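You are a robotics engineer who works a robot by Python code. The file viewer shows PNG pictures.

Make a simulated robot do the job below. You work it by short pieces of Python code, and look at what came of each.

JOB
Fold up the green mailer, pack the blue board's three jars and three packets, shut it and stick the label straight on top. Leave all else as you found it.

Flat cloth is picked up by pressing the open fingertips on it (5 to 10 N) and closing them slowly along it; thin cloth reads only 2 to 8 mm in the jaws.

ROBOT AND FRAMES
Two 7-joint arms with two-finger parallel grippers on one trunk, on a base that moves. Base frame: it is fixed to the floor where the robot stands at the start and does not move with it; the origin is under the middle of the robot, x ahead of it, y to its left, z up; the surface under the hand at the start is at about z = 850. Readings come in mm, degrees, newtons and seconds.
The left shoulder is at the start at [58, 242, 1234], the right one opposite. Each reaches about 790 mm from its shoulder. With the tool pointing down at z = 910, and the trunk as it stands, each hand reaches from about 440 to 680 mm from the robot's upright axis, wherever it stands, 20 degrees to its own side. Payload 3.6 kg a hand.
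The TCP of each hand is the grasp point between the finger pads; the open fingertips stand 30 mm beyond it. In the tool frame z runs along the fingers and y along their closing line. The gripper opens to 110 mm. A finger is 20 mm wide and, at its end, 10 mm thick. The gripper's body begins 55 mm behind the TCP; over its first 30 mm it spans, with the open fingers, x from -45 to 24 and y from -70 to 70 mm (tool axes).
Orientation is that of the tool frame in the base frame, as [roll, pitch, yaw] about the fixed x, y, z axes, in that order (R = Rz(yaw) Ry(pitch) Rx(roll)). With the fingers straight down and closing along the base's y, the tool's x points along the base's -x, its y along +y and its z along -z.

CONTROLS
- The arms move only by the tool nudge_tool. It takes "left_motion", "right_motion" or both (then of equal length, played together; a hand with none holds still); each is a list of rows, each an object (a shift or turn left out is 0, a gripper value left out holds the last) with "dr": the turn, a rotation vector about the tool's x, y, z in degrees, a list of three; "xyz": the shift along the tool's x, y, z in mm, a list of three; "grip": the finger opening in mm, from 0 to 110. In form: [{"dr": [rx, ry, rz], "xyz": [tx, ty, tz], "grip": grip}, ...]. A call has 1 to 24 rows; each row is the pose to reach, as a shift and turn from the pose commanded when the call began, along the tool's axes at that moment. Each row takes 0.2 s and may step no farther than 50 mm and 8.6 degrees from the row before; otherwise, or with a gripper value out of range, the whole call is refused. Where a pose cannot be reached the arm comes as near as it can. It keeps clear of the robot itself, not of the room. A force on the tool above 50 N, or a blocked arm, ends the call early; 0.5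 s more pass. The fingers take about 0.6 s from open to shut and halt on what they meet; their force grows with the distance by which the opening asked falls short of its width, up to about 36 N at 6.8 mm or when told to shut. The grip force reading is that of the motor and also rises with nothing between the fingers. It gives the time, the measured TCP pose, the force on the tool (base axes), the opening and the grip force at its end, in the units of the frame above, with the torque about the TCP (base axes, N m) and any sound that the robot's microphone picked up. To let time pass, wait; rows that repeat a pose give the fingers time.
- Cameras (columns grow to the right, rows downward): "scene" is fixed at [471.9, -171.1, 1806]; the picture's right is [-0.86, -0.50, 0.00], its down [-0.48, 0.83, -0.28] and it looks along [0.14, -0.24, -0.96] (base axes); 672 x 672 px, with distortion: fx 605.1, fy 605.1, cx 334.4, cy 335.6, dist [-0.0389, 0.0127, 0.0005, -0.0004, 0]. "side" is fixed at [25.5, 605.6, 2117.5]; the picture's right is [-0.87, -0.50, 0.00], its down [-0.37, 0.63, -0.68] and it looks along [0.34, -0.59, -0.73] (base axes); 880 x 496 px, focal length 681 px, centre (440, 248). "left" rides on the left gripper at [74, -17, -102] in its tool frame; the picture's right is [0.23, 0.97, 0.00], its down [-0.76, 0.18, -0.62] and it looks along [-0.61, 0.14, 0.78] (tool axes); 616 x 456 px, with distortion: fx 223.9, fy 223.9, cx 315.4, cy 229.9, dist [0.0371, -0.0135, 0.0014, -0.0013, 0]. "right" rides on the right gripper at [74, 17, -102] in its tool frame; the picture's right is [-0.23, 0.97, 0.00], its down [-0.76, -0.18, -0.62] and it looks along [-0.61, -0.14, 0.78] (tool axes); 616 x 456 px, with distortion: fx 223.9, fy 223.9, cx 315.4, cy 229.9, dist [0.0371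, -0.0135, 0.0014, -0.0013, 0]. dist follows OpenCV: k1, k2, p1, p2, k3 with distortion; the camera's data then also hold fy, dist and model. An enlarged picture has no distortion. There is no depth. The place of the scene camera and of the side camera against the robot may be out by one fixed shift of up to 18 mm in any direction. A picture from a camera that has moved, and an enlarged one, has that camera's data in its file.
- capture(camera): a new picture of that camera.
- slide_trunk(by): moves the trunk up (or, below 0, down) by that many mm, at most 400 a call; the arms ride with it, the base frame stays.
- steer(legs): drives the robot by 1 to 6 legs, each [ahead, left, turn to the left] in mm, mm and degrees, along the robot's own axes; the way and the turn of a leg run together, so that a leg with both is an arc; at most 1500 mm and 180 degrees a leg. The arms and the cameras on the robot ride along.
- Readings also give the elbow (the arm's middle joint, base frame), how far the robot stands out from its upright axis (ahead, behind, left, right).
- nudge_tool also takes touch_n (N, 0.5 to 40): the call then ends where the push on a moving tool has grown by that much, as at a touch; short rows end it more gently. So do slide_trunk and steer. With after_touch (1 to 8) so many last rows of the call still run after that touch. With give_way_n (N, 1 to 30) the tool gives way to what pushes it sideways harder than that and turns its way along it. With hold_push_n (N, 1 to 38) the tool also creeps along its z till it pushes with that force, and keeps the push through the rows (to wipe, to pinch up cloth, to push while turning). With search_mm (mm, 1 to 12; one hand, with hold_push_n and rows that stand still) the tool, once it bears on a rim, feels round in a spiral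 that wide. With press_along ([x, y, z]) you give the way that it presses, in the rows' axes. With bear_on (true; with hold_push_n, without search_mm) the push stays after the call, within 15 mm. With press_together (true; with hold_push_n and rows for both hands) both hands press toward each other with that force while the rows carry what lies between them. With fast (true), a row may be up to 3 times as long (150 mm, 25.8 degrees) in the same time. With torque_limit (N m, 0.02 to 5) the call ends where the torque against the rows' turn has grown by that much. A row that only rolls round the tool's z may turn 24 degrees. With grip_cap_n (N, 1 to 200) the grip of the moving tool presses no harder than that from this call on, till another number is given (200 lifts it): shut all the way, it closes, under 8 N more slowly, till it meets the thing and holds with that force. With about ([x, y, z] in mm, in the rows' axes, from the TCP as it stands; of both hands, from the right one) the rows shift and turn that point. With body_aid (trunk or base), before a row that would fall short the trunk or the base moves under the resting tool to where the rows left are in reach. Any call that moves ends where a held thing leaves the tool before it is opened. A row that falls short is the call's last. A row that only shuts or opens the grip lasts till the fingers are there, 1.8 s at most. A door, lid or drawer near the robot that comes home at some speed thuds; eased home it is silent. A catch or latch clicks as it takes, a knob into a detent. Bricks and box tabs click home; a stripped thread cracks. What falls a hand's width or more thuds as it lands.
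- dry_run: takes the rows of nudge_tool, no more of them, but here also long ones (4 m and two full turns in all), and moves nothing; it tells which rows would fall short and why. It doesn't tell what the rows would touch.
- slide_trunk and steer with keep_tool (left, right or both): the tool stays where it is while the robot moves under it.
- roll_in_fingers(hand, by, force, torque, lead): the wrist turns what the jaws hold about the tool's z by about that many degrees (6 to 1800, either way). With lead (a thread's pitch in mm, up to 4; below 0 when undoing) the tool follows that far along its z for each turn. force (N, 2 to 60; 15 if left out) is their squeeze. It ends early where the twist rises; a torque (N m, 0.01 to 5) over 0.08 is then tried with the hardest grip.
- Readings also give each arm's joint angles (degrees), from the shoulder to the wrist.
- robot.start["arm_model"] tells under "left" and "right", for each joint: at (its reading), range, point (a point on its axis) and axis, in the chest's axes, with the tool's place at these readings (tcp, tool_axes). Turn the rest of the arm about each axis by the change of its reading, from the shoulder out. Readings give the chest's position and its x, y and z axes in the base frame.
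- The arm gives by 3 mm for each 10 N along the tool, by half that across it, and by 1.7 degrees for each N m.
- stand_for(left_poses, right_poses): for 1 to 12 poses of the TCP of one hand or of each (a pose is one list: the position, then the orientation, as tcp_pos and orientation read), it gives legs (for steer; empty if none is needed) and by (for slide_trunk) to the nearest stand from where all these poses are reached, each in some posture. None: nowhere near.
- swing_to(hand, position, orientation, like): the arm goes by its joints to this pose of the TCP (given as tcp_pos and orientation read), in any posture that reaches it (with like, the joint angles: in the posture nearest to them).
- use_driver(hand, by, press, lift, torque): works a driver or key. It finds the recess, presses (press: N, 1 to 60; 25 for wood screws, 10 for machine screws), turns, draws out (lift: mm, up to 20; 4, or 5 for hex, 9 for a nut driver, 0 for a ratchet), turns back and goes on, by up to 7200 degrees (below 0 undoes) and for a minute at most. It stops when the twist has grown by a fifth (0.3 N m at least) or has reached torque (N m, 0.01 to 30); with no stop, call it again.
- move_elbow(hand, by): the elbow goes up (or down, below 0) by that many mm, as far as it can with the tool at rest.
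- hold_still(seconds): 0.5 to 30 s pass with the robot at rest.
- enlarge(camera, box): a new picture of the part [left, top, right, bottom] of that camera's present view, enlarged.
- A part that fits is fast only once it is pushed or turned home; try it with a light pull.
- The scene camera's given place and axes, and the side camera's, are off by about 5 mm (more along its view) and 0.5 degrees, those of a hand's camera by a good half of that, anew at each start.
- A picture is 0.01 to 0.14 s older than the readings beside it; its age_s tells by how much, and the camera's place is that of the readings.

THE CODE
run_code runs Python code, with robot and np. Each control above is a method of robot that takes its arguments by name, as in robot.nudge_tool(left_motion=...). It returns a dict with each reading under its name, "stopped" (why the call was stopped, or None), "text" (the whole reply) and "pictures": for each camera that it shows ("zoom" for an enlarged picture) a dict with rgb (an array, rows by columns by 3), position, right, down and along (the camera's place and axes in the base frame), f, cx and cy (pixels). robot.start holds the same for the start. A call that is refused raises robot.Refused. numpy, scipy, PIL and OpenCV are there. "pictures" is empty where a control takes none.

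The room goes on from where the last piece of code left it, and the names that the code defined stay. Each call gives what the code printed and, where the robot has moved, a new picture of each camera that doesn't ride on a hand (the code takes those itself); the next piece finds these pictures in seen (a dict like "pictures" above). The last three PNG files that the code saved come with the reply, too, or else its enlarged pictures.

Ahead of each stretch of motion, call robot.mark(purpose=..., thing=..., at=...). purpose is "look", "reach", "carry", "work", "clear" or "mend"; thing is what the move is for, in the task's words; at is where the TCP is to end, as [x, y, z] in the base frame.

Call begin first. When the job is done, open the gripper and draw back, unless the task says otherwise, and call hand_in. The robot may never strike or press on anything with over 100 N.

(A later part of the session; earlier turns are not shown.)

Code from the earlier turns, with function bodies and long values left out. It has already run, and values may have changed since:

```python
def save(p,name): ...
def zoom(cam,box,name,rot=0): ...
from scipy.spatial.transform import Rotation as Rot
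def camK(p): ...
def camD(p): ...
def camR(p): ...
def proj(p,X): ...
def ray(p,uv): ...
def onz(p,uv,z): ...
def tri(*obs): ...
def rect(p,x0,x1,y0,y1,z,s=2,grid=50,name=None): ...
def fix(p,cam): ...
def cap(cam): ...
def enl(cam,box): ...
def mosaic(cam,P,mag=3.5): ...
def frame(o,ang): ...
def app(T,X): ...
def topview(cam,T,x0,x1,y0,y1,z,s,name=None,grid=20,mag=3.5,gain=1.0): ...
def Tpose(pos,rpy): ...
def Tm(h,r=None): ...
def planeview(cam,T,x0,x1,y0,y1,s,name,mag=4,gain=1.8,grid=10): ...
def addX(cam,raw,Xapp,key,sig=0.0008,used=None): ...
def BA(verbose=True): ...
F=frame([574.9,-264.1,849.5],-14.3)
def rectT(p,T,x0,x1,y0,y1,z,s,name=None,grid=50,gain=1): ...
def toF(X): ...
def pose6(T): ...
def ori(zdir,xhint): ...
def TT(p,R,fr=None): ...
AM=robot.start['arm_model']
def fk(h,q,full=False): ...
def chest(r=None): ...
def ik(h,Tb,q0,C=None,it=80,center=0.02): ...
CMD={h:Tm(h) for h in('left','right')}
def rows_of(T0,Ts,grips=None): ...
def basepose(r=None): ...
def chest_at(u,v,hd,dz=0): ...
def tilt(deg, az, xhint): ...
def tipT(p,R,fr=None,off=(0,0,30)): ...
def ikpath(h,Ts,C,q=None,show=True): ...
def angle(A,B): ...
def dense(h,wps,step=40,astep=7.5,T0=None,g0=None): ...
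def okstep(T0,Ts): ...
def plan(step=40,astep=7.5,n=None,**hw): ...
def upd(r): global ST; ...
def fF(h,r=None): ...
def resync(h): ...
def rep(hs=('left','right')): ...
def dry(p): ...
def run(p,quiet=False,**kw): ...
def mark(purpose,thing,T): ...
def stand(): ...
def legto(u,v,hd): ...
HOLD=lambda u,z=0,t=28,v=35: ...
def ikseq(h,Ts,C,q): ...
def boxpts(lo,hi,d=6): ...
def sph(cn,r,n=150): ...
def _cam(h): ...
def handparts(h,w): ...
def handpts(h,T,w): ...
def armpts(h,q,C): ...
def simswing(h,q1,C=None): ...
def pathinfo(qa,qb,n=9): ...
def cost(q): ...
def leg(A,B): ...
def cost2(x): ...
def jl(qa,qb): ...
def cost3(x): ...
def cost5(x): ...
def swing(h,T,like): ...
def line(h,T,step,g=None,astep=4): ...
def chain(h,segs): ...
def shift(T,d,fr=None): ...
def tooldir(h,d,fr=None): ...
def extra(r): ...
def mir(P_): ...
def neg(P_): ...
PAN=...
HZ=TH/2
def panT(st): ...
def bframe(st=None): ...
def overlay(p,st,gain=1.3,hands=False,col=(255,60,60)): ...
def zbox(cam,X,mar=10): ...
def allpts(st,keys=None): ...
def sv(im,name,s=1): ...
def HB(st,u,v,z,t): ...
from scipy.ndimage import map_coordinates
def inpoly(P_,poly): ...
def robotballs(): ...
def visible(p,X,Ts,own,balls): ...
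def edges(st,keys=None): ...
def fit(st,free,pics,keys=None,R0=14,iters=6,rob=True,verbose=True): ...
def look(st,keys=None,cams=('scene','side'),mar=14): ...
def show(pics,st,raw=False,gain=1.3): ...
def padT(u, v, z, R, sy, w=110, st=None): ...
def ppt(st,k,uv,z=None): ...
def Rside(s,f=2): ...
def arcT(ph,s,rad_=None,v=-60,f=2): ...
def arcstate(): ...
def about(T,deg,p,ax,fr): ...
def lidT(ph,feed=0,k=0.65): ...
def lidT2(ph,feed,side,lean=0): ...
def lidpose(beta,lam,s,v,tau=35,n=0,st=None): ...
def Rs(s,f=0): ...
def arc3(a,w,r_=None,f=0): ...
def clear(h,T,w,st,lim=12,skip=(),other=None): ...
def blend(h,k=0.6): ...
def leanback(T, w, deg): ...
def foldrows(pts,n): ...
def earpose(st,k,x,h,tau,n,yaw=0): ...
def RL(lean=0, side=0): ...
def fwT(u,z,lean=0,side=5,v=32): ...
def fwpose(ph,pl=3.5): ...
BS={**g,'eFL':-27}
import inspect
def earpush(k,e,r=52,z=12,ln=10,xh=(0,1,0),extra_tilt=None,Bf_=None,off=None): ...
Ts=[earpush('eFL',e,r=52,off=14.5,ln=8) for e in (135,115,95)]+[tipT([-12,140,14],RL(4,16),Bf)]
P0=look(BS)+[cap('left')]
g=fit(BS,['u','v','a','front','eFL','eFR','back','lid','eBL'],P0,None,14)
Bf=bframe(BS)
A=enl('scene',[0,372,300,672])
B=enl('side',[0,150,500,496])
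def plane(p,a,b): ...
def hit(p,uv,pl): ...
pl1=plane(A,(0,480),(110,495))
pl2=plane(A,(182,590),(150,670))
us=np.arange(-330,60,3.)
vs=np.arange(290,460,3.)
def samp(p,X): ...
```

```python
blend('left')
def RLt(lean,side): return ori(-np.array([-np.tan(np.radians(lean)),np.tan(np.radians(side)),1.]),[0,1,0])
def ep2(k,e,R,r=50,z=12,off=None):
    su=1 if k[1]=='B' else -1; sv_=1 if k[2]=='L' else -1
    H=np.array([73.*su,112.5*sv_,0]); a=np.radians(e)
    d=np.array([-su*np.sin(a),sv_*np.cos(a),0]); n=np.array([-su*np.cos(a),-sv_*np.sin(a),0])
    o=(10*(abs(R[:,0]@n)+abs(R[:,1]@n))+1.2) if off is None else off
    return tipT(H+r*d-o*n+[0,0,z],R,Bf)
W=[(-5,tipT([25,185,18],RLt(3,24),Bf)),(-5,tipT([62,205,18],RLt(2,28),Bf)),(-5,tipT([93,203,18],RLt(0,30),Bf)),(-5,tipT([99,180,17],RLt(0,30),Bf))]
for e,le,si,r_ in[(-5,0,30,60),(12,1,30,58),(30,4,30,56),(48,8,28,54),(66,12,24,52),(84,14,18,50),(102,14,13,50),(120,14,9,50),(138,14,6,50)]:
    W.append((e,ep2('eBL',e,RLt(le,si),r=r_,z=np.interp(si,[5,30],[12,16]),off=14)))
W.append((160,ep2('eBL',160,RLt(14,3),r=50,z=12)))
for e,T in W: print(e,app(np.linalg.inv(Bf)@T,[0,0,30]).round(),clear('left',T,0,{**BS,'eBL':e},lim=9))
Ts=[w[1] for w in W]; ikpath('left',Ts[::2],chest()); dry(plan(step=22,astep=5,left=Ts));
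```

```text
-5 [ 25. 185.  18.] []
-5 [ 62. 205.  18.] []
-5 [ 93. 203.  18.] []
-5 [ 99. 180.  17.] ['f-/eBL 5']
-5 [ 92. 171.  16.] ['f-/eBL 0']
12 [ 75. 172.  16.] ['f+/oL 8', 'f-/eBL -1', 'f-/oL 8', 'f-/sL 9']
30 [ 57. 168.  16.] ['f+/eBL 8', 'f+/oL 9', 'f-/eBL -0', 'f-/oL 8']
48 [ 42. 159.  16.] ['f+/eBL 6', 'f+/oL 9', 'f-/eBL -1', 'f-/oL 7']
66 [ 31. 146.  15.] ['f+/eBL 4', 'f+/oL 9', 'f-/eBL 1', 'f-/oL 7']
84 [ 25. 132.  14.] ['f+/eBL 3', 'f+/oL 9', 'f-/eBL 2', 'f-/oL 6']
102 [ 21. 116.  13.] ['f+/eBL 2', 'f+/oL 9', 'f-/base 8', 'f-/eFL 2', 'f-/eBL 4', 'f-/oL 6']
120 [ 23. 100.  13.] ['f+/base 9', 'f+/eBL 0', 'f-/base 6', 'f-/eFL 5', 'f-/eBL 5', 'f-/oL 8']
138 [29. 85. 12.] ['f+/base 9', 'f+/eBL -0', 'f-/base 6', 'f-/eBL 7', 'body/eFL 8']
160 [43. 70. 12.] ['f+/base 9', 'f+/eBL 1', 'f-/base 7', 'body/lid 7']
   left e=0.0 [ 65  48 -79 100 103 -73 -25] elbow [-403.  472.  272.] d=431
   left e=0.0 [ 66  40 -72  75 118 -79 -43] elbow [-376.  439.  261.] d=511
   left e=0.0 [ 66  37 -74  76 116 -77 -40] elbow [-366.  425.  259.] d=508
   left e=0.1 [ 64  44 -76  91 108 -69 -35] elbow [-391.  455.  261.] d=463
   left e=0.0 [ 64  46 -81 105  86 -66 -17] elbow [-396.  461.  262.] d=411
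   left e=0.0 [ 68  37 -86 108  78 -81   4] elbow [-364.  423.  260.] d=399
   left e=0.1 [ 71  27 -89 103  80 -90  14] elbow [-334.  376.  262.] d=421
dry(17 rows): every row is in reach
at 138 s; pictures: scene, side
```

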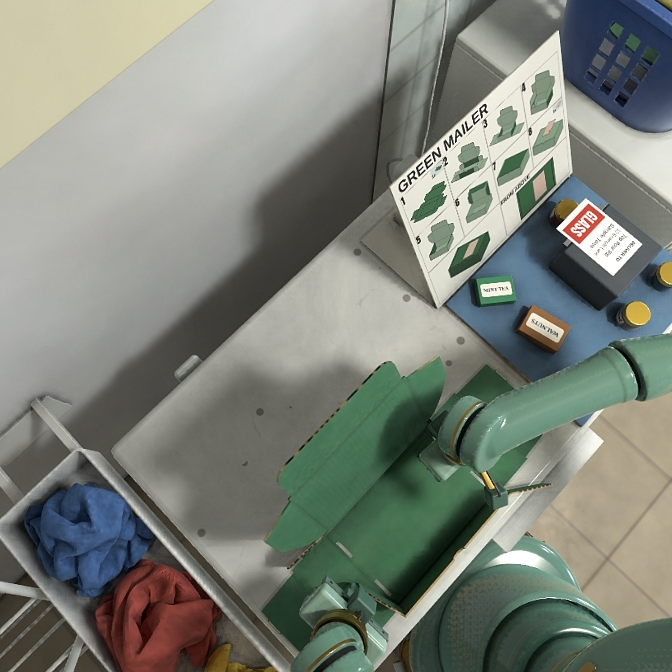

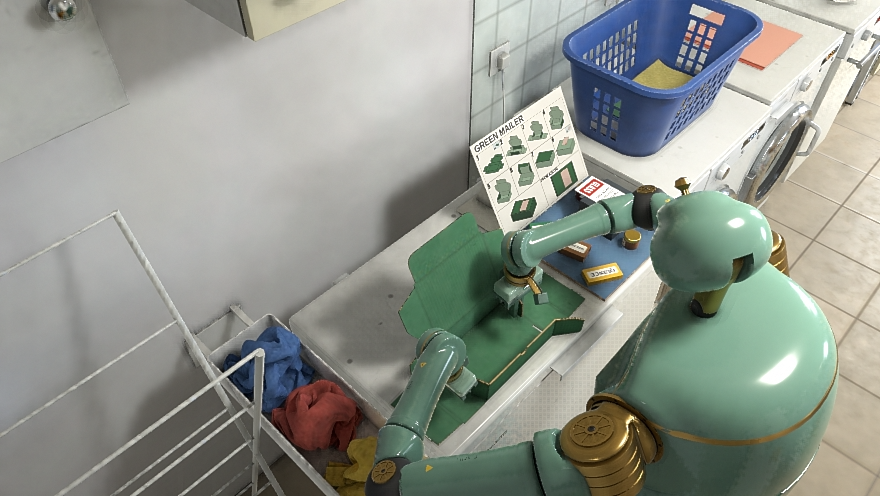

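```python
W=W[:4]
for e,le,si,r_ in[(-5,0,30,60),(12,1,30,58),(30,4,30,55),(48,8,28,51),(66,11,24,47),(84,12,18,43),(102,12,13,42),(120,13,9,43),(138,14,6,45)]:
    W.append((e,ep2('eBL',e,RLt(le,si),r=r_,z=np.interp(si,[5,30],[12,16]),off=14)))
W.append((160,ep2('eBL',160,RLt(15,3),r=48,z=12)))
for e,T in W[8:]: print(e,clear('left',T,0,{**BS,'eBL':e},lim=6))
Ts=[w[1] for w in W]
mark('reach','mailer left back ear',Ts[3]); run(plan(step=22,astep=5,left=Ts[:4]),quiet=True)
mark('work','mailer left back ear',Ts[-1]); r=run(plan(step=14,astep=4,left=Ts[4:]))
BS.update(eBL=155)
P0=look(BS)+[cap('left')]
g=fit(BS,['u','v','a','front','eFL','eFR','back','lid','eBL'],P0,None,8)
show(P0,g)
```

```text
66 ['f+/eBL 4', 'f-/eBL 0']
84 ['f+/eBL 3', 'f-/eBL 3']
102 ['f+/eBL 2', 'f-/eBL 4']
120 ['f+/eBL 1', 'f-/eBL 5']
138 ['f+/eBL 0']
160 ['f+/eBL 1']
  >> right_still pressing with: 18
  >> right_still pressing with: 18
L tip [-165.3   73.6   12.8] z [0.26, -0.04, -0.97] x [-0.01, 1.0, -0.05] F [-0.8  0.5 -0.2] w 0.1 g 27.7 err [-1.9 -1.1  0.9] 0.2deg q [ 72  22 -89  98  81 -94  15] elb [-323.  350.  258.]
fit {'u': -206.8, 'v': 1.6, 'a': 1.5, 'front': 88.1, 'eFL': 75.7, 'eFR': -38.3, 'back': 86.7, 'lid': -22.2, 'eBL': 153.8} n 537 inl 0.93
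at 143 s; pictures: scene, side, a.png, b.png, c.png
```

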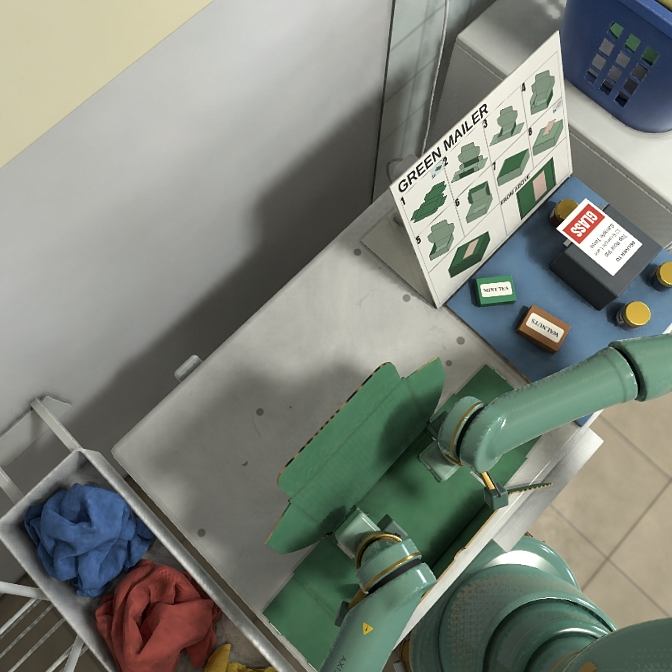

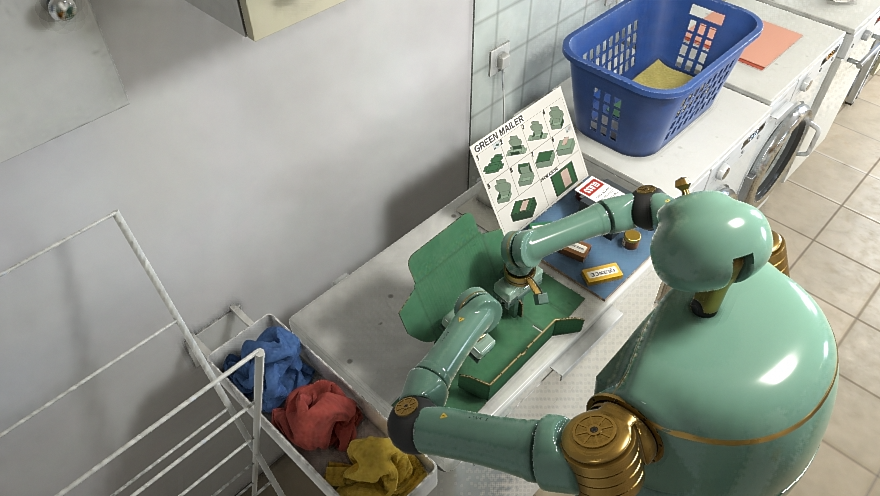

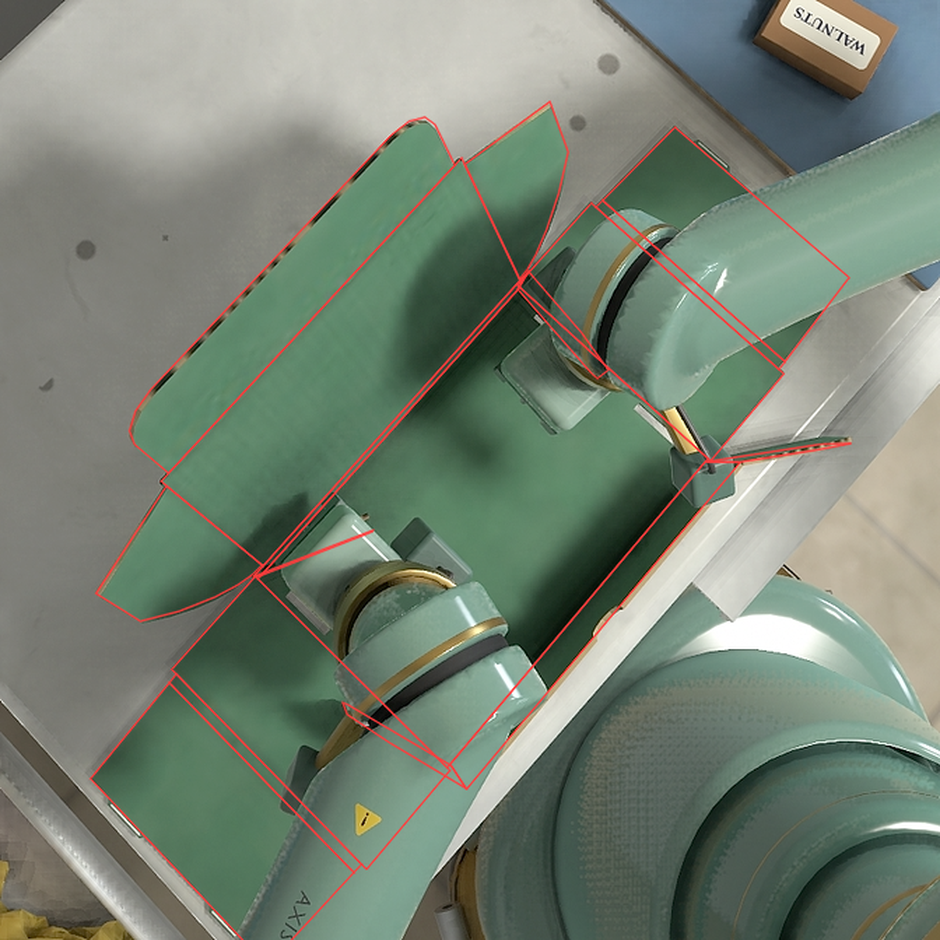

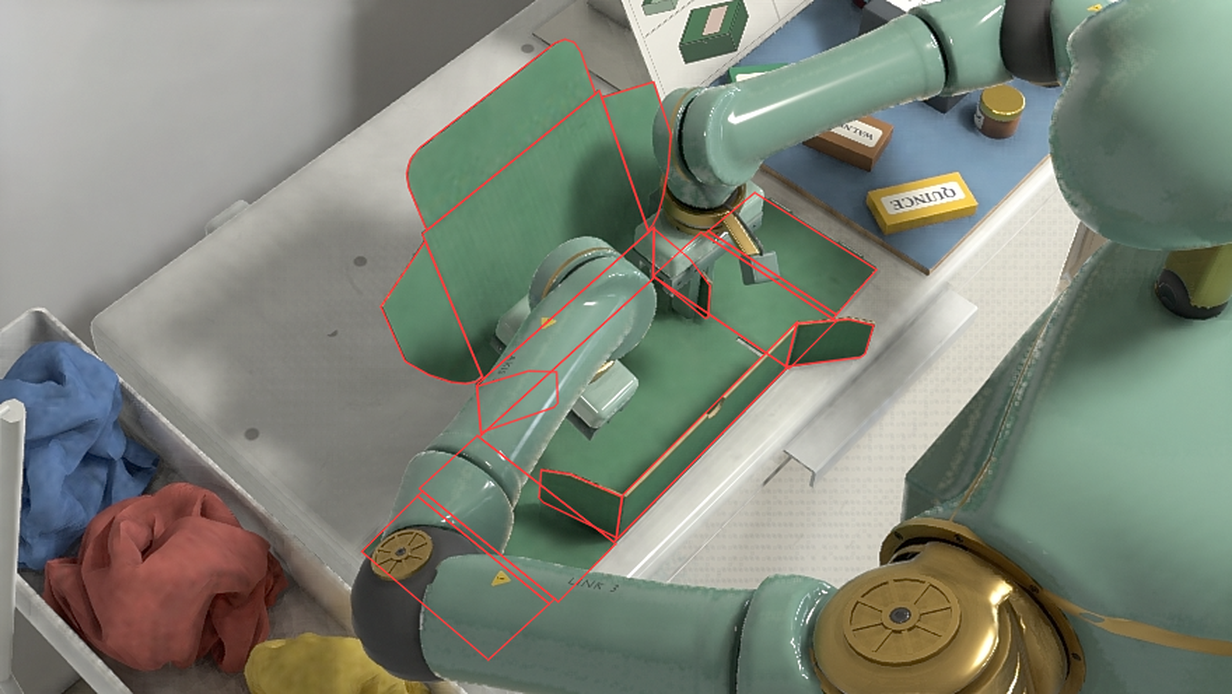

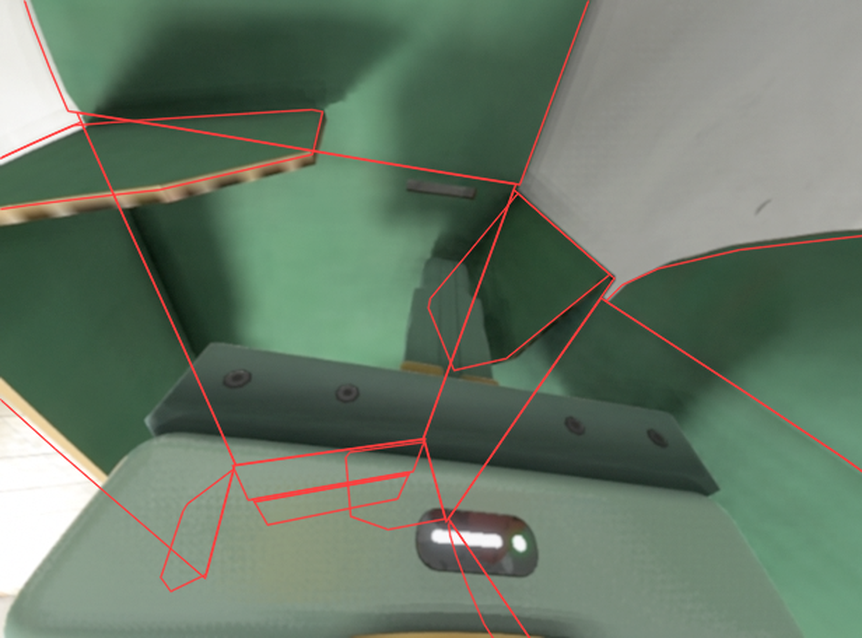

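```python
BS.update(g); Bf=bframe(BS); blend('left')
def e2(a): a=np.radians(a); return np.array([np.cos(a),np.sin(a)])
def n2(a): a=np.radians(a); return np.array([np.sin(a),-np.cos(a)])
def ch2(t1,ph):
    P0=np.array([115,1.2]);P1=P0+69*e2(t1);P2=P1+6*e2(t1+ph/2);return P0,P1,P2,P2+66*e2(t1+ph)
def Rside(tau,sg=1): return tilt(tau,90*sg,[-1,0,0])
def rollM(roll,sg=1,piv=116):  # lifts side sg, about the other side's crease
    return np.linalg.inv(Bf)@about(Bf,roll*sg,[0,-piv*sg,0],[1,0,0],Bf)
def liftpose(t1,ph,tau,w,roll=0,d=13,u=8,sg=1,dn=0):
    P0,P1,P2,P3=ch2(t1,ph); a=t1+ph; M=rollM(roll,sg); R=Rside(tau,sg)
    if a+roll<90-tau: Q=P3+(1.2+dn)*n2(a); off=(0,-sg*(w/2+10),30-d)
    else: Q=P3-d*e2(a)+(1.2+dn)*n2(a); off=(0,-sg*(w/2+10),30)
    return tipT(app(M,[u,sg*Q[0],Q[1]]),R,Bf,off=off)
def twopose(t1,ph,s,h=None,tau=None,u=8,sg=1,dw=0):
    P0,P1,P2,P3=ch2(t1,ph); a=t1+ph; Qi=P2+s*e2(a)+1.2*n2(a)
    if tau is None:
        Qo=P0+h*e2(t1)+1.2*n2(t1); c=Qi-Qo; w=np.linalg.norm(c); tau=np.degrees(np.arctan2(c[1],-c[0]))
    else:
        m=np.array([np.cos(np.radians(tau)),-np.sin(np.radians(tau))]); w=((P0+1.2*n2(t1)-Qi)@n2(t1))/(m@n2(t1)); h=(Qi+w*m-P0)@e2(t1)
    return tipT([u,sg*Qi[0],Qi[1]],Rside(tau,sg),Bf,off=(0,-sg*(w+dw)/2,30)),w+dw,tau,h
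def sst(t1,ph,k='L'): return {**BS,'o'+k:t1,'s'+k:ph/2,'i'+k:ph/2}
K=[(5,-1,-0.5,42,0),(5,3,5,50,0),(2.5,12,14,57,0),(0,22,24,62,8),(0,32,35,66,30),(0,42,48,68,50),(0,50,60,68,62)]
TsL=[]
for ro,t1,ph,ta,w in K:
    T=liftpose(t1,ph,ta,w,ro); TsL.append((T,w)); X=toF(handpts('left',T,w)); print(ro,t1,ph,'low',X[X[:,2].argmin()].round(),clear('left',T,w,{**sst(t1+ro,ph),'eBL':85},lim=8) if ro==0 else '')
for t1,ph,s,h,ta in[(58,68,52,50,None),(72,72,51,50,None),(84,80,50,50,None),(89,92,49,50,None),(90,110,48,None,4),(90,130,47,None,0),(90,150,46,None,0),(90,170,45,None,0),(90,180,45,None,0)]:
    T,w,ta,h=twopose(t1,ph,s,h,ta); TsL.append((T,w)); print(t1,ph,'w %.0f tau %.0f h %.0f'%(w,ta,h),clear('left',T,w,{**sst(t1,ph),'eBL':90,'eFL':90},lim=6))
pre=[tipT([15,125,15],RLt(10,12),Bf),tipT([12,200,35],tilt(28,90,[-1,1,0]),Bf)]
print(AM['left']['range']); o=ikpath('left',pre+[t[0] for t in TsL],chest())
```

```text
5 -1 -0.5 low [-196.  263.    6.] 
5 3 5 low [-196.  258.   22.] 
2.5 12 14 low [-195.  248.   37.] 
0 22 24 low [-186.  336.   38.] ['f-/iL 1']
0 32 35 low [-185.  316.   43.] ['f-/iL 1']
0 42 48 low [-194.  198.   41.] ['f-/iL 0']
0 50 60 low [-193.  176.   34.] ['f-/iL 0']
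58 68 w 69 tau 72 h 50 ['f+/oL 1', 'f-/iL 0']
72 72 w 67 tau 56 h 50 ['f+/oL 1', 'f-/iL -0']
84 80 w 64 tau 38 h 50 ['f+/oL 1', 'f-/iL 0']
89 92 w 59 tau 24 h 50 ['f+/eFL 5', 'f+/eBL 3', 'f+/oL 0', 'f-/iL 0']
90 110 w 52 tau 4 h 54 ['f+/eFL 4', 'f+/eBL 3', 'f+/oL 0', 'f+/sL 1', 'f-/iL -0']
90 130 w 43 tau 0 h 42 ['f+/eFL 4', 'f+/eBL 3', 'f+/oL 0', 'f+/sL 0', 'f+/iL 6', 'f-/iL 0']
90 150 w 31 tau 0 h 31 ['f+/eFL 4', 'f+/eBL 3', 'f+/oL 0', 'f+/sL 0', 'f+/iL 6', 'f-/iL 0']
90 170 w 16 tau 0 h 25 ['f+/eFL 3', 'f+/eBL 3', 'f+/oL 0', 'f+/sL 0', 'f+/iL 6', 'f-/iL -0']
90 180 w 8 tau 0 h 24 ['f+/eFL 3', 'f+/eBL 3', 'f+/oL 0', 'f+/sL 0', 'f-/eFL 4', 'f-/eBL 4', 'f-/sL 0', 'f-/iL 0']
[[-66.0, 170.0], [-23.0, 147.0], [-147.0, 147.0], [2.0, 144.0], [-164.0, 164.0], [-164.0, 164.0], [-172.0, 172.0]]
   left e=0.0 [ 68  38 -85 108  84 -84   4] elbow [-366.  426.  262.] d=401
   left e=0.0 [ 65  53 -77 102 111 -73  20] elbow [-420.  489.  280.] d=425
   left e=0.0 [ 53  59 -69  91 130 -68  30] elbow [-463.  509.  267.] d=463
   left e=0.1 [ 45  58 -58  88 138 -73  26] elbow [-474.  507.  250.] d=471
   left e=0.1 [ 39  55 -48  87 142 -78  25] elbow [-483.  499.  230.] d=476
   left e=0.0 [ 34  52 -41  86 144 -82  26] elbow [-486.  490.  213.] d=478
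   left e=0.0 [ 33  50 -38  87 145 -82  27] elbow [-487.  481.  202.] d=475
   left e=0.0 [ 33  49 -40  89 144 -78  26] elbow [-482.  476.  198.] d=469
   left e=0.0 [ 36  48 -46  91 143 -72  25] elbow [-473.  473.  201.] d=463
   left e=0.0 [ 35  44 -44  90 143 -71  24] elbow [-470.  458.  185.] d=466
   left e=0.0 [ 62  51 -78 100 132 -52  35] elbow [-419.  481.  265.] d=432
   left e=0.0 [ 82  45 -97 104 114 -52  62] elbow [-369.  458.  321.] d=414
   left e=0.0 [  89   37 -103  104  107  -62   81] elbow [-337.  424.  344.] d=415
   left e=0.0 [  95   24 -108  100  109  -81   99] elbow [-302.  363.  367.] d=432
   left e=0.0 [  94   22 -109   98  109  -83  101] elbow [-298.  351.  362.] d=439
   left e=0.0 [  92   22 -110   98  107  -83  100] elbow [-300.  355.  355.] d=440
   left e=0.0 [  92   23 -110   98  106  -82   99] elbow [-303.  360.  351.] d=439
   left e=0.0 [  91   24 -110   98  106  -82   99] elbow [-304.  363.  350.] d=438
at 143 s; pictures: none, as the robot has not moved
```

```python
T1=ep2('eBL',174,RLt(21,2),r=47,z=12); print(clear('left',T1,0,{**BS,'eBL':168},lim=6))
mark('work','mailer left back ear',T1); run({'left':line('left',T1,6,astep=3)})
e_=fit({**BS,'eBL':167},['eBL'],look(BS)+[cap('left')],['eBL'],5)
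Tc=liftpose(-1,-0.5,42,0,5); Tpre=Tc.copy(); Tpre[:3,3]+=Tc[:3,:3]@np.array([0,4,-24])
Ws=[ep2('eBL',e,RLt(le,si),r=42,z=z_,off=14.5) for e,le,si,z_ in[(140,15,5,12),(115,12,9,13),(92,10,13,15)]]+[tipT([16,160,32],tilt(22,100,[-.45,1,0]),Bf),tipT([10,225,58],tilt(34,90,[-1,.45,0]),Bf),Tpre]
for T in Ws: print(app(np.linalg.inv(Bf)@T,[0,0,30]).round(),clear('left',T,0,{**BS,'eBL':84},lim=6))
R_hold=CMD['right'].copy()
def rroll(a): return about(R_hold,a,[0,-116,0],[1,0,0],Bf)
pl=plan(step=24,astep=7,left=Ws); n=len(pl['left']); print(n)
pl['right']=[(rroll(5*np.clip((k-(n-7))/6,0,1)),None) for k in range(n)]
mark('reach','mailer left side panel',Tpre); r=run(pl)
save(cap('left'),'c.png'); save(zbox('side',allpts(BS),14),'b.png'); save(zbox('scene',allpts(BS),14),'a.png')
```

```text
['f+/eBL -1', 'f-/base 6', 'f-/eBL 4']
  >> right_still pressing with: 18
L tip [-153.5   69.8   12.9] z [0.35, -0.03, -0.93] x [-0.01, 1.0, -0.03] F [-1.9  0.1 -2.3] w 0.1 g 27.7 err [-1.5 -0.1  0.9] 0.5deg q [ 71  21 -90  99  74 -94  18] elb [-325.  347.  254.]
fit {'eBL': 169.7} n 20 inl 0.85
[35. 90. 12.] []
[ 29. 108.  13.] ['f+/eBL -1', 'f-/eBL -1']
[ 31. 126.  15.] ['f+/eBL -1', 'f-/eBL -1']
[ 16. 160.  32.] []
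[ 10. 225.  58.] []
[  8. 273.  28.] []
18
L tip [-205.6  273.8   28.5] z [0.02, -0.67, -0.74] x [-1.0, -0.02, -0.0] F [-0.2 -0.6  0.3] w 0.1 g 28.1 err [ 0.3 -0.5  0.3] 0.3deg q [ 58  62 -74  91 135 -69  28] elb [-464.  519.  288.]
R tip [-176.3 -106.     4.1] z [-0.0, 0.08, -1.0] x [-1.0, 0.07, 0.01] F [ 0.8 -1.2 19.2] w 2.3 g 35.9 err [ 0.8 -1.   6.1] 0.5deg q [ 68  33 -82  96  98 -98  98] elb [-322. -369.  258.]
at 149 s; pictures: scene, side, c.png, b.png, a.png
```

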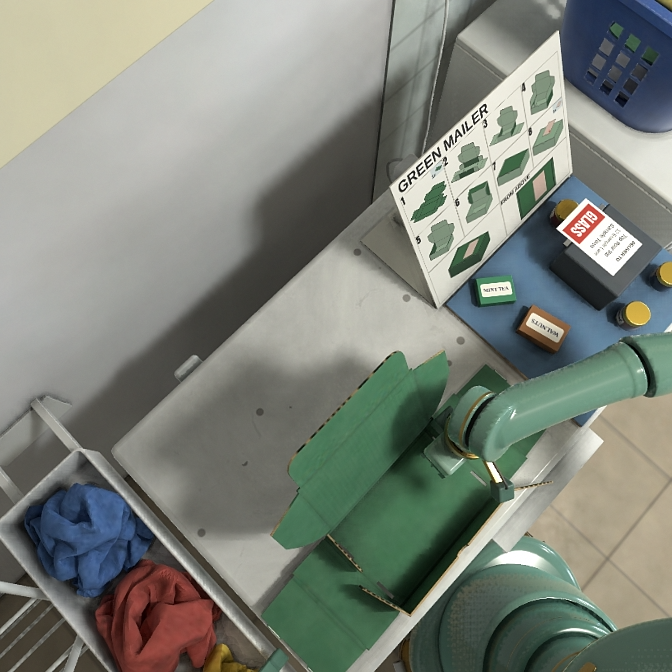

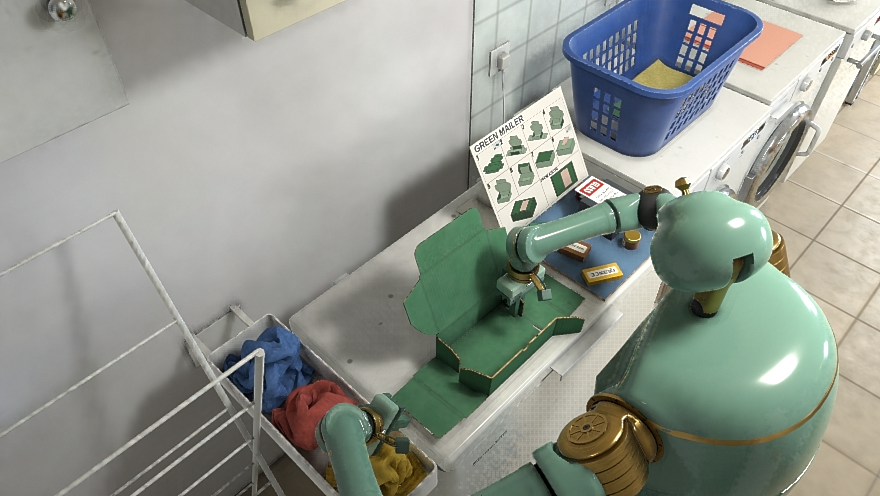

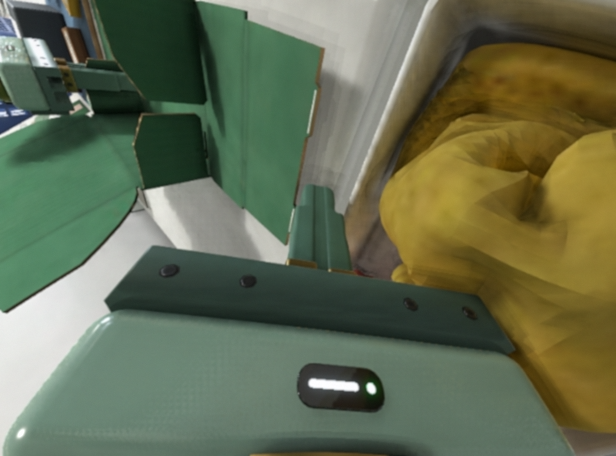

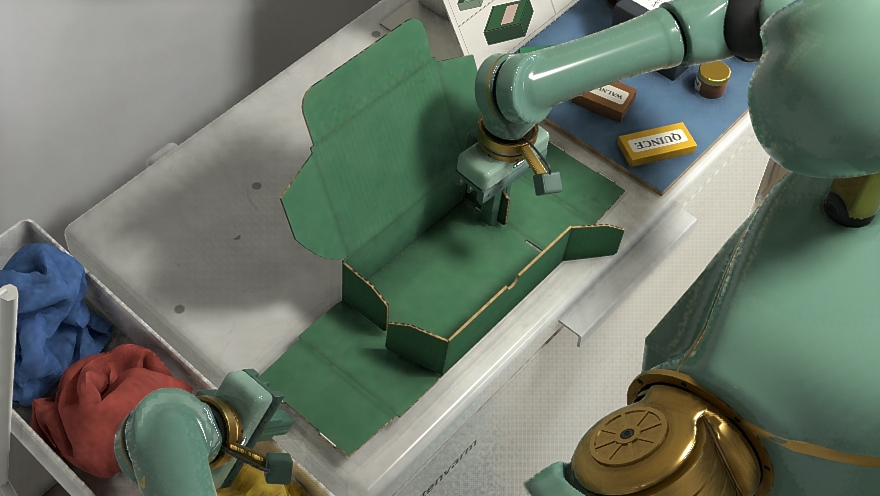

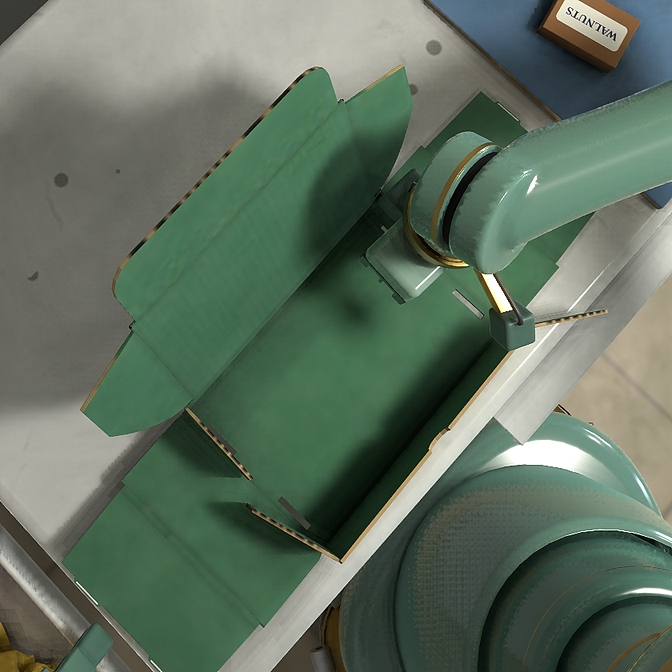

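```python
def panT(st):
    B0=F@frame([st['u'],st['v'],0],st['a']); ro=st.get('roll',0)
    if ro: B0=about(B0,ro,[0,-116*np.sign(ro),0],[1,0,0],B0)
    if st.get('pitch',0): B0=about(B0,st['pitch'],[73*np.sign(st['pitch']),0,0],[0,1,0],B0)
    if st.get('z',0): B0=shift(B0,[0,0,st['z']])
    out={'base':B0}
    for k,(par,poly,hp,ax) in PAN.items():
        if par is None: continue
        a=st.get(k,0)
        if k[0] in 'si' and 'ph'+k[1] in st: a=a+st['ph'+k[1]]/2
        R=Rot.from_rotvec(np.array([ax[0],ax[1],0.])*np.radians(a)).as_matrix(); p_=np.array([hp[0],hp[1],HZ])
        M=np.eye(4);M[:3,:3]=R;M[:3,3]=p_-R@p_; out[k]=out[par]@M
    return out
st={**BS,'roll':4.5,'oR':4.5,'eBL':88,'eFL':75,'oL':-1,'phL':0}
P0=look(st)+[cap('left'),cap('right')]
g=fit(st,['u','v','a','roll','oL','oR','front','eFL','eFR','back','lid','eBL'],P0,None,8)
print('edge',[ppt(g,'iL',(u_,256)).round(1) for u_ in(-60,8,60)])
show(P0[:3],g)
```

```text
fit {'u': -206.8, 'v': 0.8, 'a': 1.4, 'roll': 3.8, 'oL': 1.5, 'oR': 4.3, 'front': 89.1, 'eFL': 75.2, 'eFR': -37.1, 'back': 84.1, 'lid': -18.6, 'eBL': 86.5} n 959 inl 0.89
edge [array([-60. , 254.8,  29.7]), array([  8. , 254.8,  29.7]), array([ 60. , 254.8,  29.7])]
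at 149 s; pictures: a.png, b.png, c.png
```

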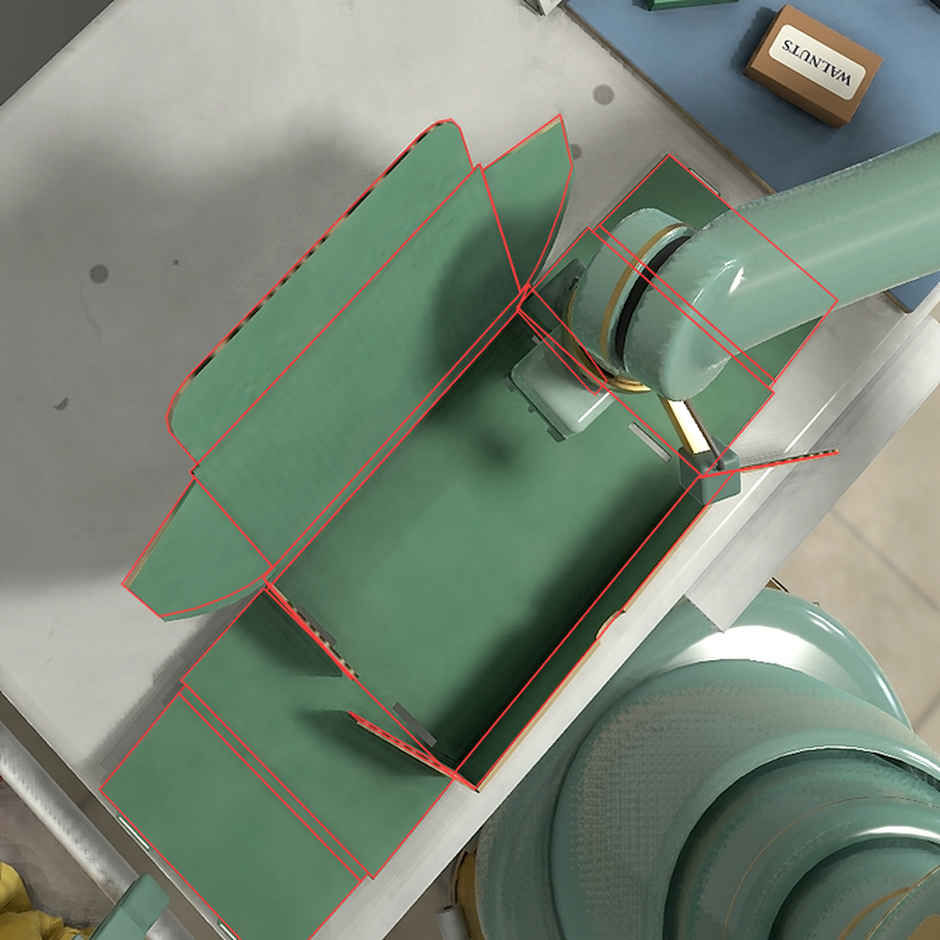

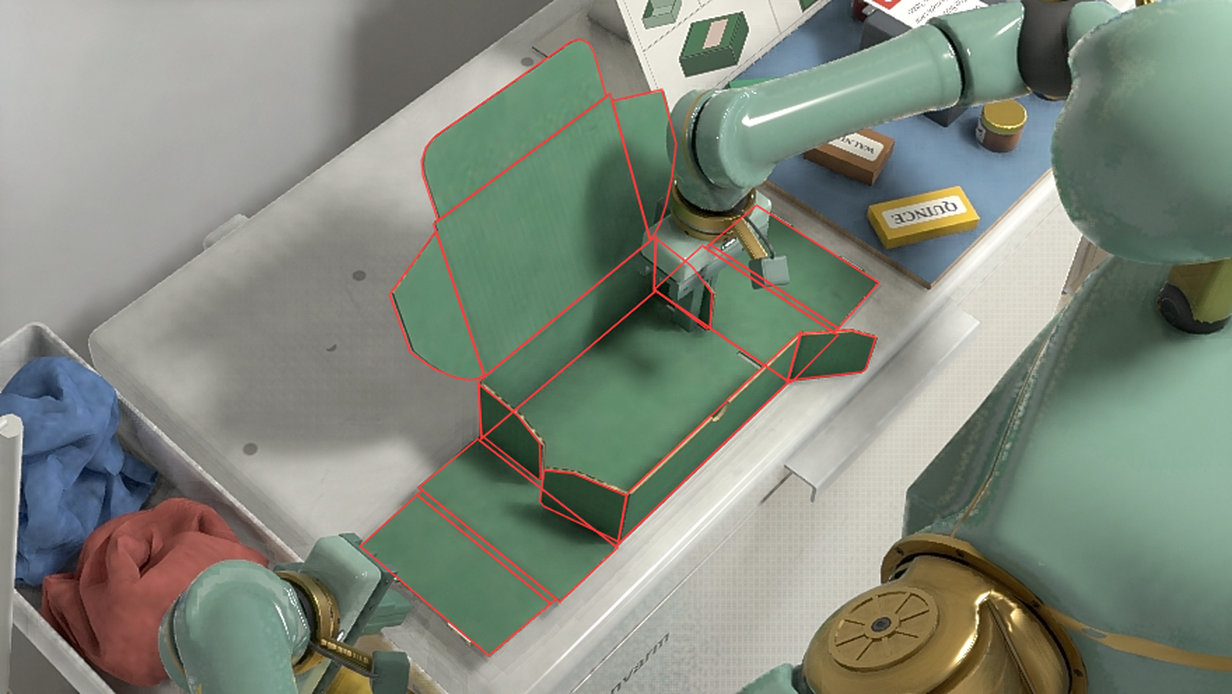

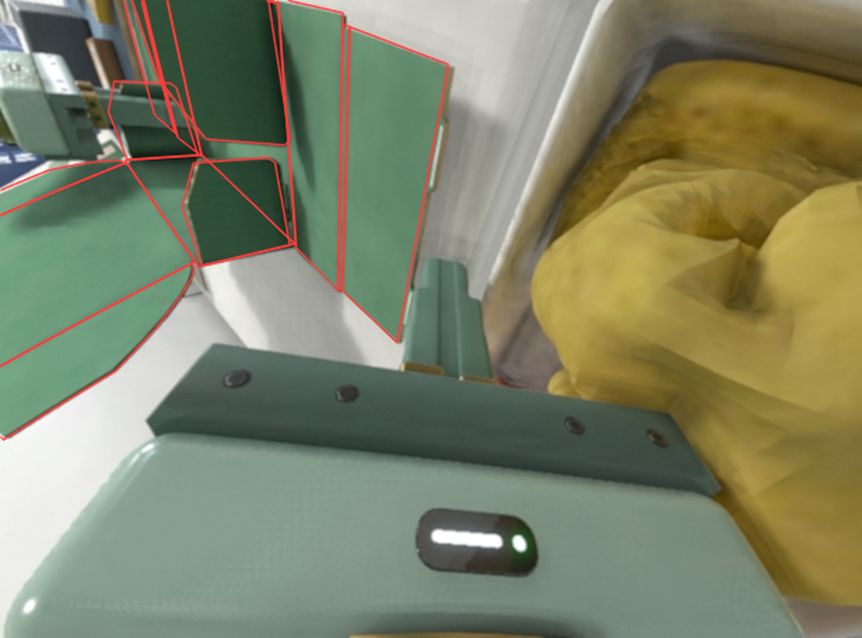

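```python
BS.update({k:g[k] for k in('u','v','a','front','eFL','eFR','back','lid','eBL')}); Bf=bframe(BS); blend('left')
Tc=liftpose(-1,-0.5,42,0,5); Tin=Tc.copy(); Tin[:3,3]+=Tc[:3,:3]@np.array([0,2,0])
K=[(5,-1,-0.5,42,0),(5,1,2,46,0),(5,3,5,50,0),(2.5,12,14,57,0),(0,22,24,62,8),(0,32,35,66,30),(0,42,48,68,50),(0,50,60,68,62)]
Ks=np.array(K,float); idx=np.r_[0,0.5,1,1.5,2,2.33,2.67,3,3.33,3.67,4,4.33,4.67,5,5.33,5.67,6,6.5,7]
rowsL=line('left',Tin,9); rowsR=[(rroll(5),None)]*len(rowsL)
for i in idx:
    ro,t1,ph,ta,w=[np.interp(i,range(len(K)),Ks[:,j]) for j in range(5)]
    rowsL.append((liftpose(t1,ph,ta,w,ro,d=14),w)); rowsR.append((rroll(ro),None))
print(len(rowsL),okstep(CMD['left'],[a for a,b in rowsL]))
mark('work','mailer left side wall',rowsL[-1][0]); r=run({'left':rowsL,'right':rowsR})
st={**BS,'oL':50,'phL':60}
P0=look(st)+[cap('left'),cap('right')]
g=fit(st,['u','v','a','oL','phL','front','eFL','eFR','back','lid','eBL'],P0,None,14)
show(P0[:3],g)
```

```text
22 True
L tip [-201.1  161.8   73.2] z [0.02, -0.93, -0.37] x [-1.0, -0.02, 0.01] F [0.8 1.  0.3] w 61.9 g 0.0 err [1.7 1.8 1.8] 0.4deg q [ 45  52 -59  90 150 -66  18] elb [-459.  489.  226.]
R tip [-175.6 -105.8    3.4] z [0.0, -0.0, -1.0] x [-1.0, 0.07, -0.0] F [ 1.1 -2.1 17.4] w 2.3 g 35.4 err [ 1.5 -0.7  6.1] 0.4deg q [  70   31  -84   95   99 -102  102] elb [-312. -355.  261.]
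fit {'u': -207.2, 'v': 1.5, 'a': 1.6, 'oL': 71.0, 'phL': 14.1, 'front': 83.9, 'eFL': 77.6, 'eFR': -37.4, 'back': 87.1, 'lid': -23.0, 'eBL': 84.0} n 949 inl 0.91
at 153 s; pictures: scene, side, a.png, b.png, c.png
```

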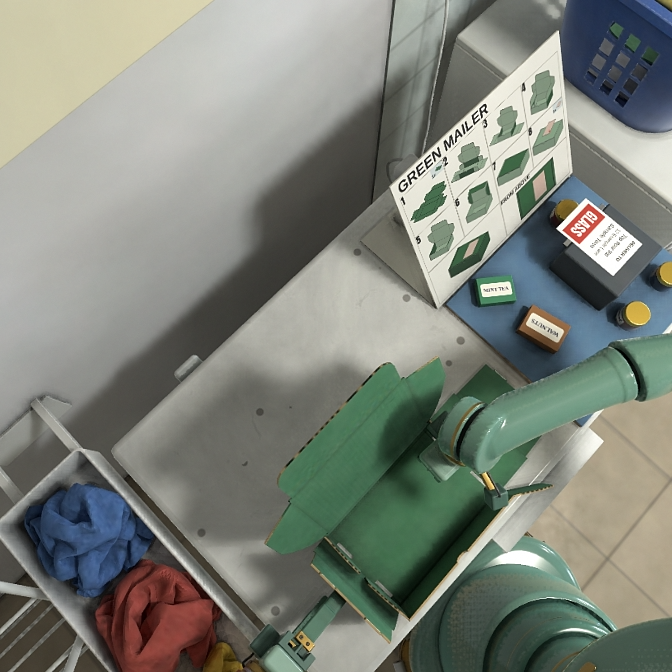

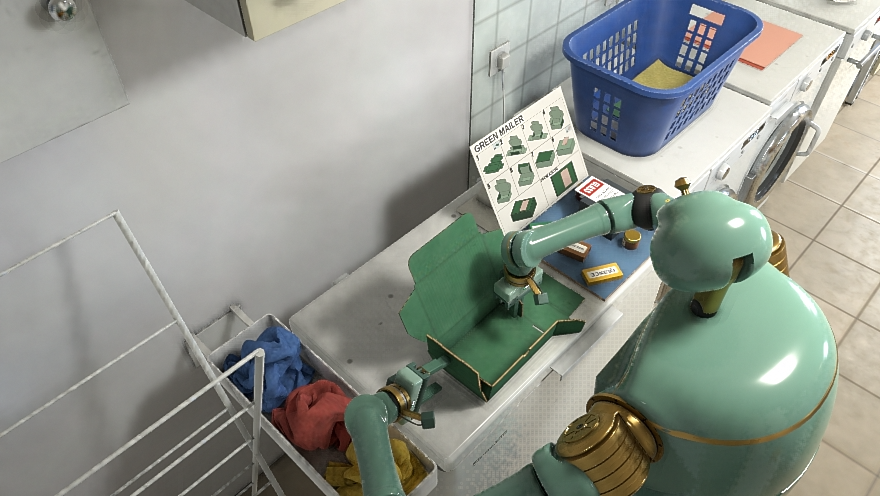

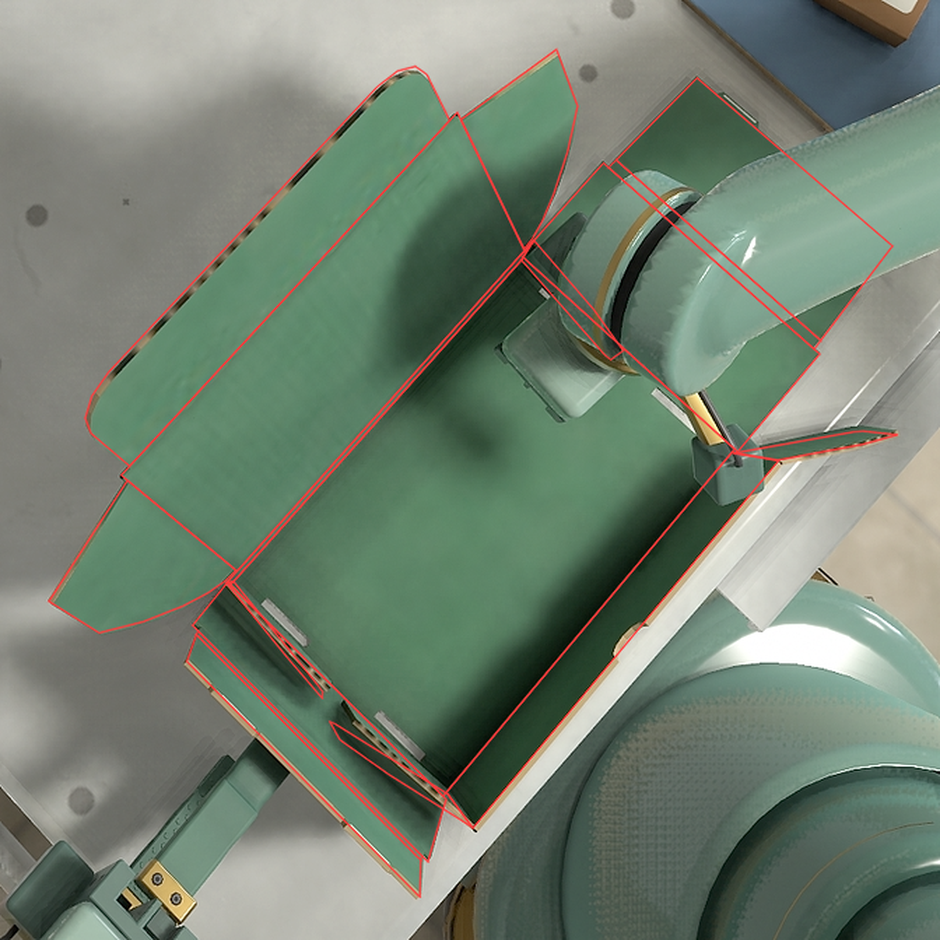

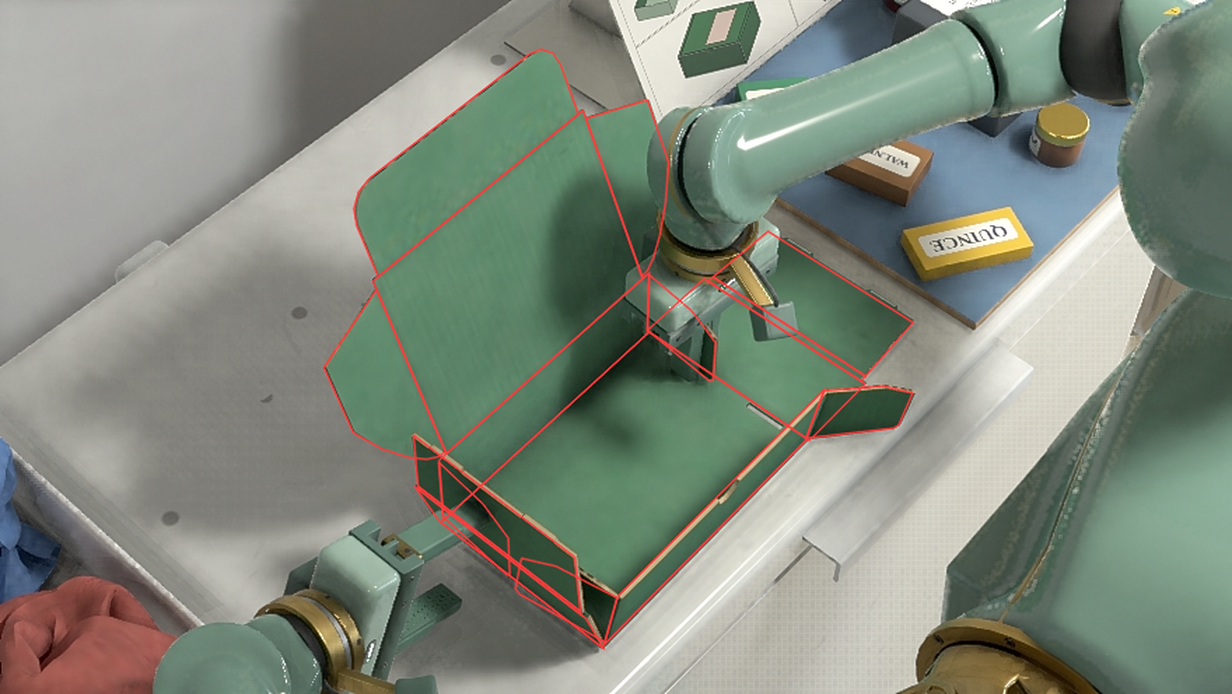

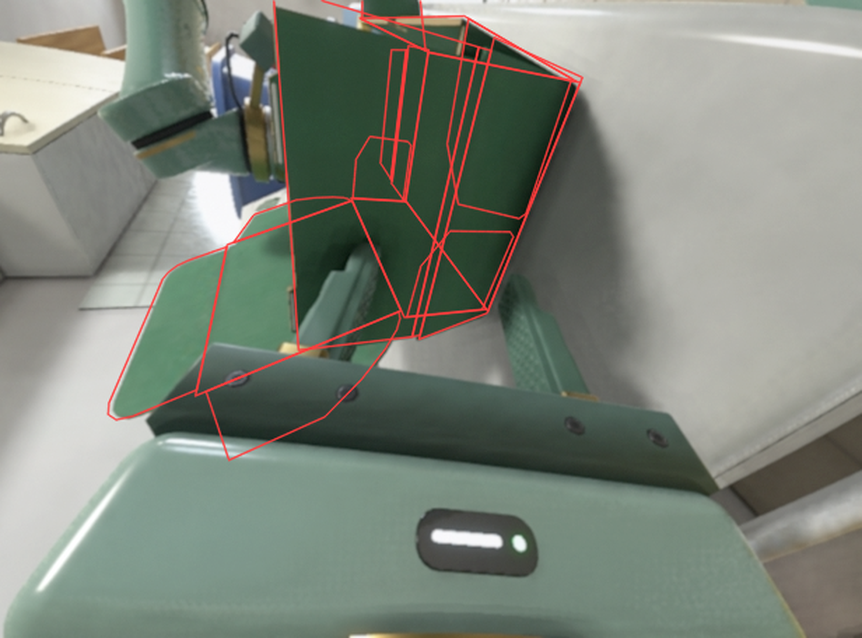

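```python
BS.update({k:g[k] for k in('u','v','a','front','eFR','back','lid')}); BS.update(eFL=88,eBL=87); Bf=bframe(BS); blend('left',0.5)
def genpose(t1,ph,s,tau,w=None,gap=0.5,u=8,sg=1,dn=0):
    P0,P1,P2,P3=ch2(t1,ph); a=t1+ph; m=np.array([np.cos(np.radians(tau)),-np.sin(np.radians(tau))])
    Qi=P2+s*e2(a)+(1.2+dn)*n2(a)
    pen=-10*(-m@n2(a))          # how far the back corner would sink into the wall
    if pen>0: Qi=Qi+pen*n2(a)
    mo=m@n2(t1); wn=((P0+(1.2+gap)*n2(t1)-Qi)@n2(t1))/mo if mo>0.05 else 999
    if w is None: w=wn
    Qo=Qi+w*m
    return tipT([u,sg*Qi[0],Qi[1]],Rside(tau,sg),Bf,off=(0,-sg*w/2,30)),float(w),(Qo-P0)@e2(t1),(Qo-P0)@n2(t1)-1.2
print('now',app(np.linalg.inv(Bf)@Tm('left'),[0,-31,30]).round(1))
K=[(71,14,30,68,62),(81,19,31,66,62),(89,28,33,62,60),(90,45,36,53,58),(90,62,40,42,57),(90,78,43,31,57),(90,94,46,20,None)]
way=[]
for t1,ph,s,ta,w in K:
    T,w,h,gp=genpose(t1,ph,s,ta,w); way.append((T,w)); print(t1,ph,app(np.linalg.inv(Bf)@T,[0,-w/2,30]).round(1),'w %.0f h %.0f gap %.1f'%(w,h,gp),clear('left',T,w,{**BS,'oL':t1,'phL':ph},lim=4))
```

```text
now [ 10.7 148.6 101.9]
71 14 [  8.  147.  101.7] w 62 h 59 gap 37.1 ['f-/iL 0']
81 19 [  8.  123.9 106.5] w 62 h 53 gap 24.9 ['f-/iL 1']
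89 28 [  8.  101.1 106.1] w 60 h 52 gap 12.2 ['f-/iL 0']
90 45 [  8.   88.1 102. ] w 58 h 55 gap 6.8 ['f-/iL -0']
90 62 [ 8.  77.2 95.2] w 57 h 56 gap 3.3 ['f+/eBL 2', 'f+/oL 4', 'f-/iL 0']
90 78 [ 8.  69.4 85. ] w 57 h 54 gap 2.1 ['f+/eBL 1', 'f+/oL 2', 'f-/iL 0']
90 94 [ 8.  64.6 72.3] w 55 h 52 gap 0.5 ['f+/eBL -0', 'f+/oL 1', 'f-/iL 0']
at 153 s; pictures: none, as the robot has not moved
```

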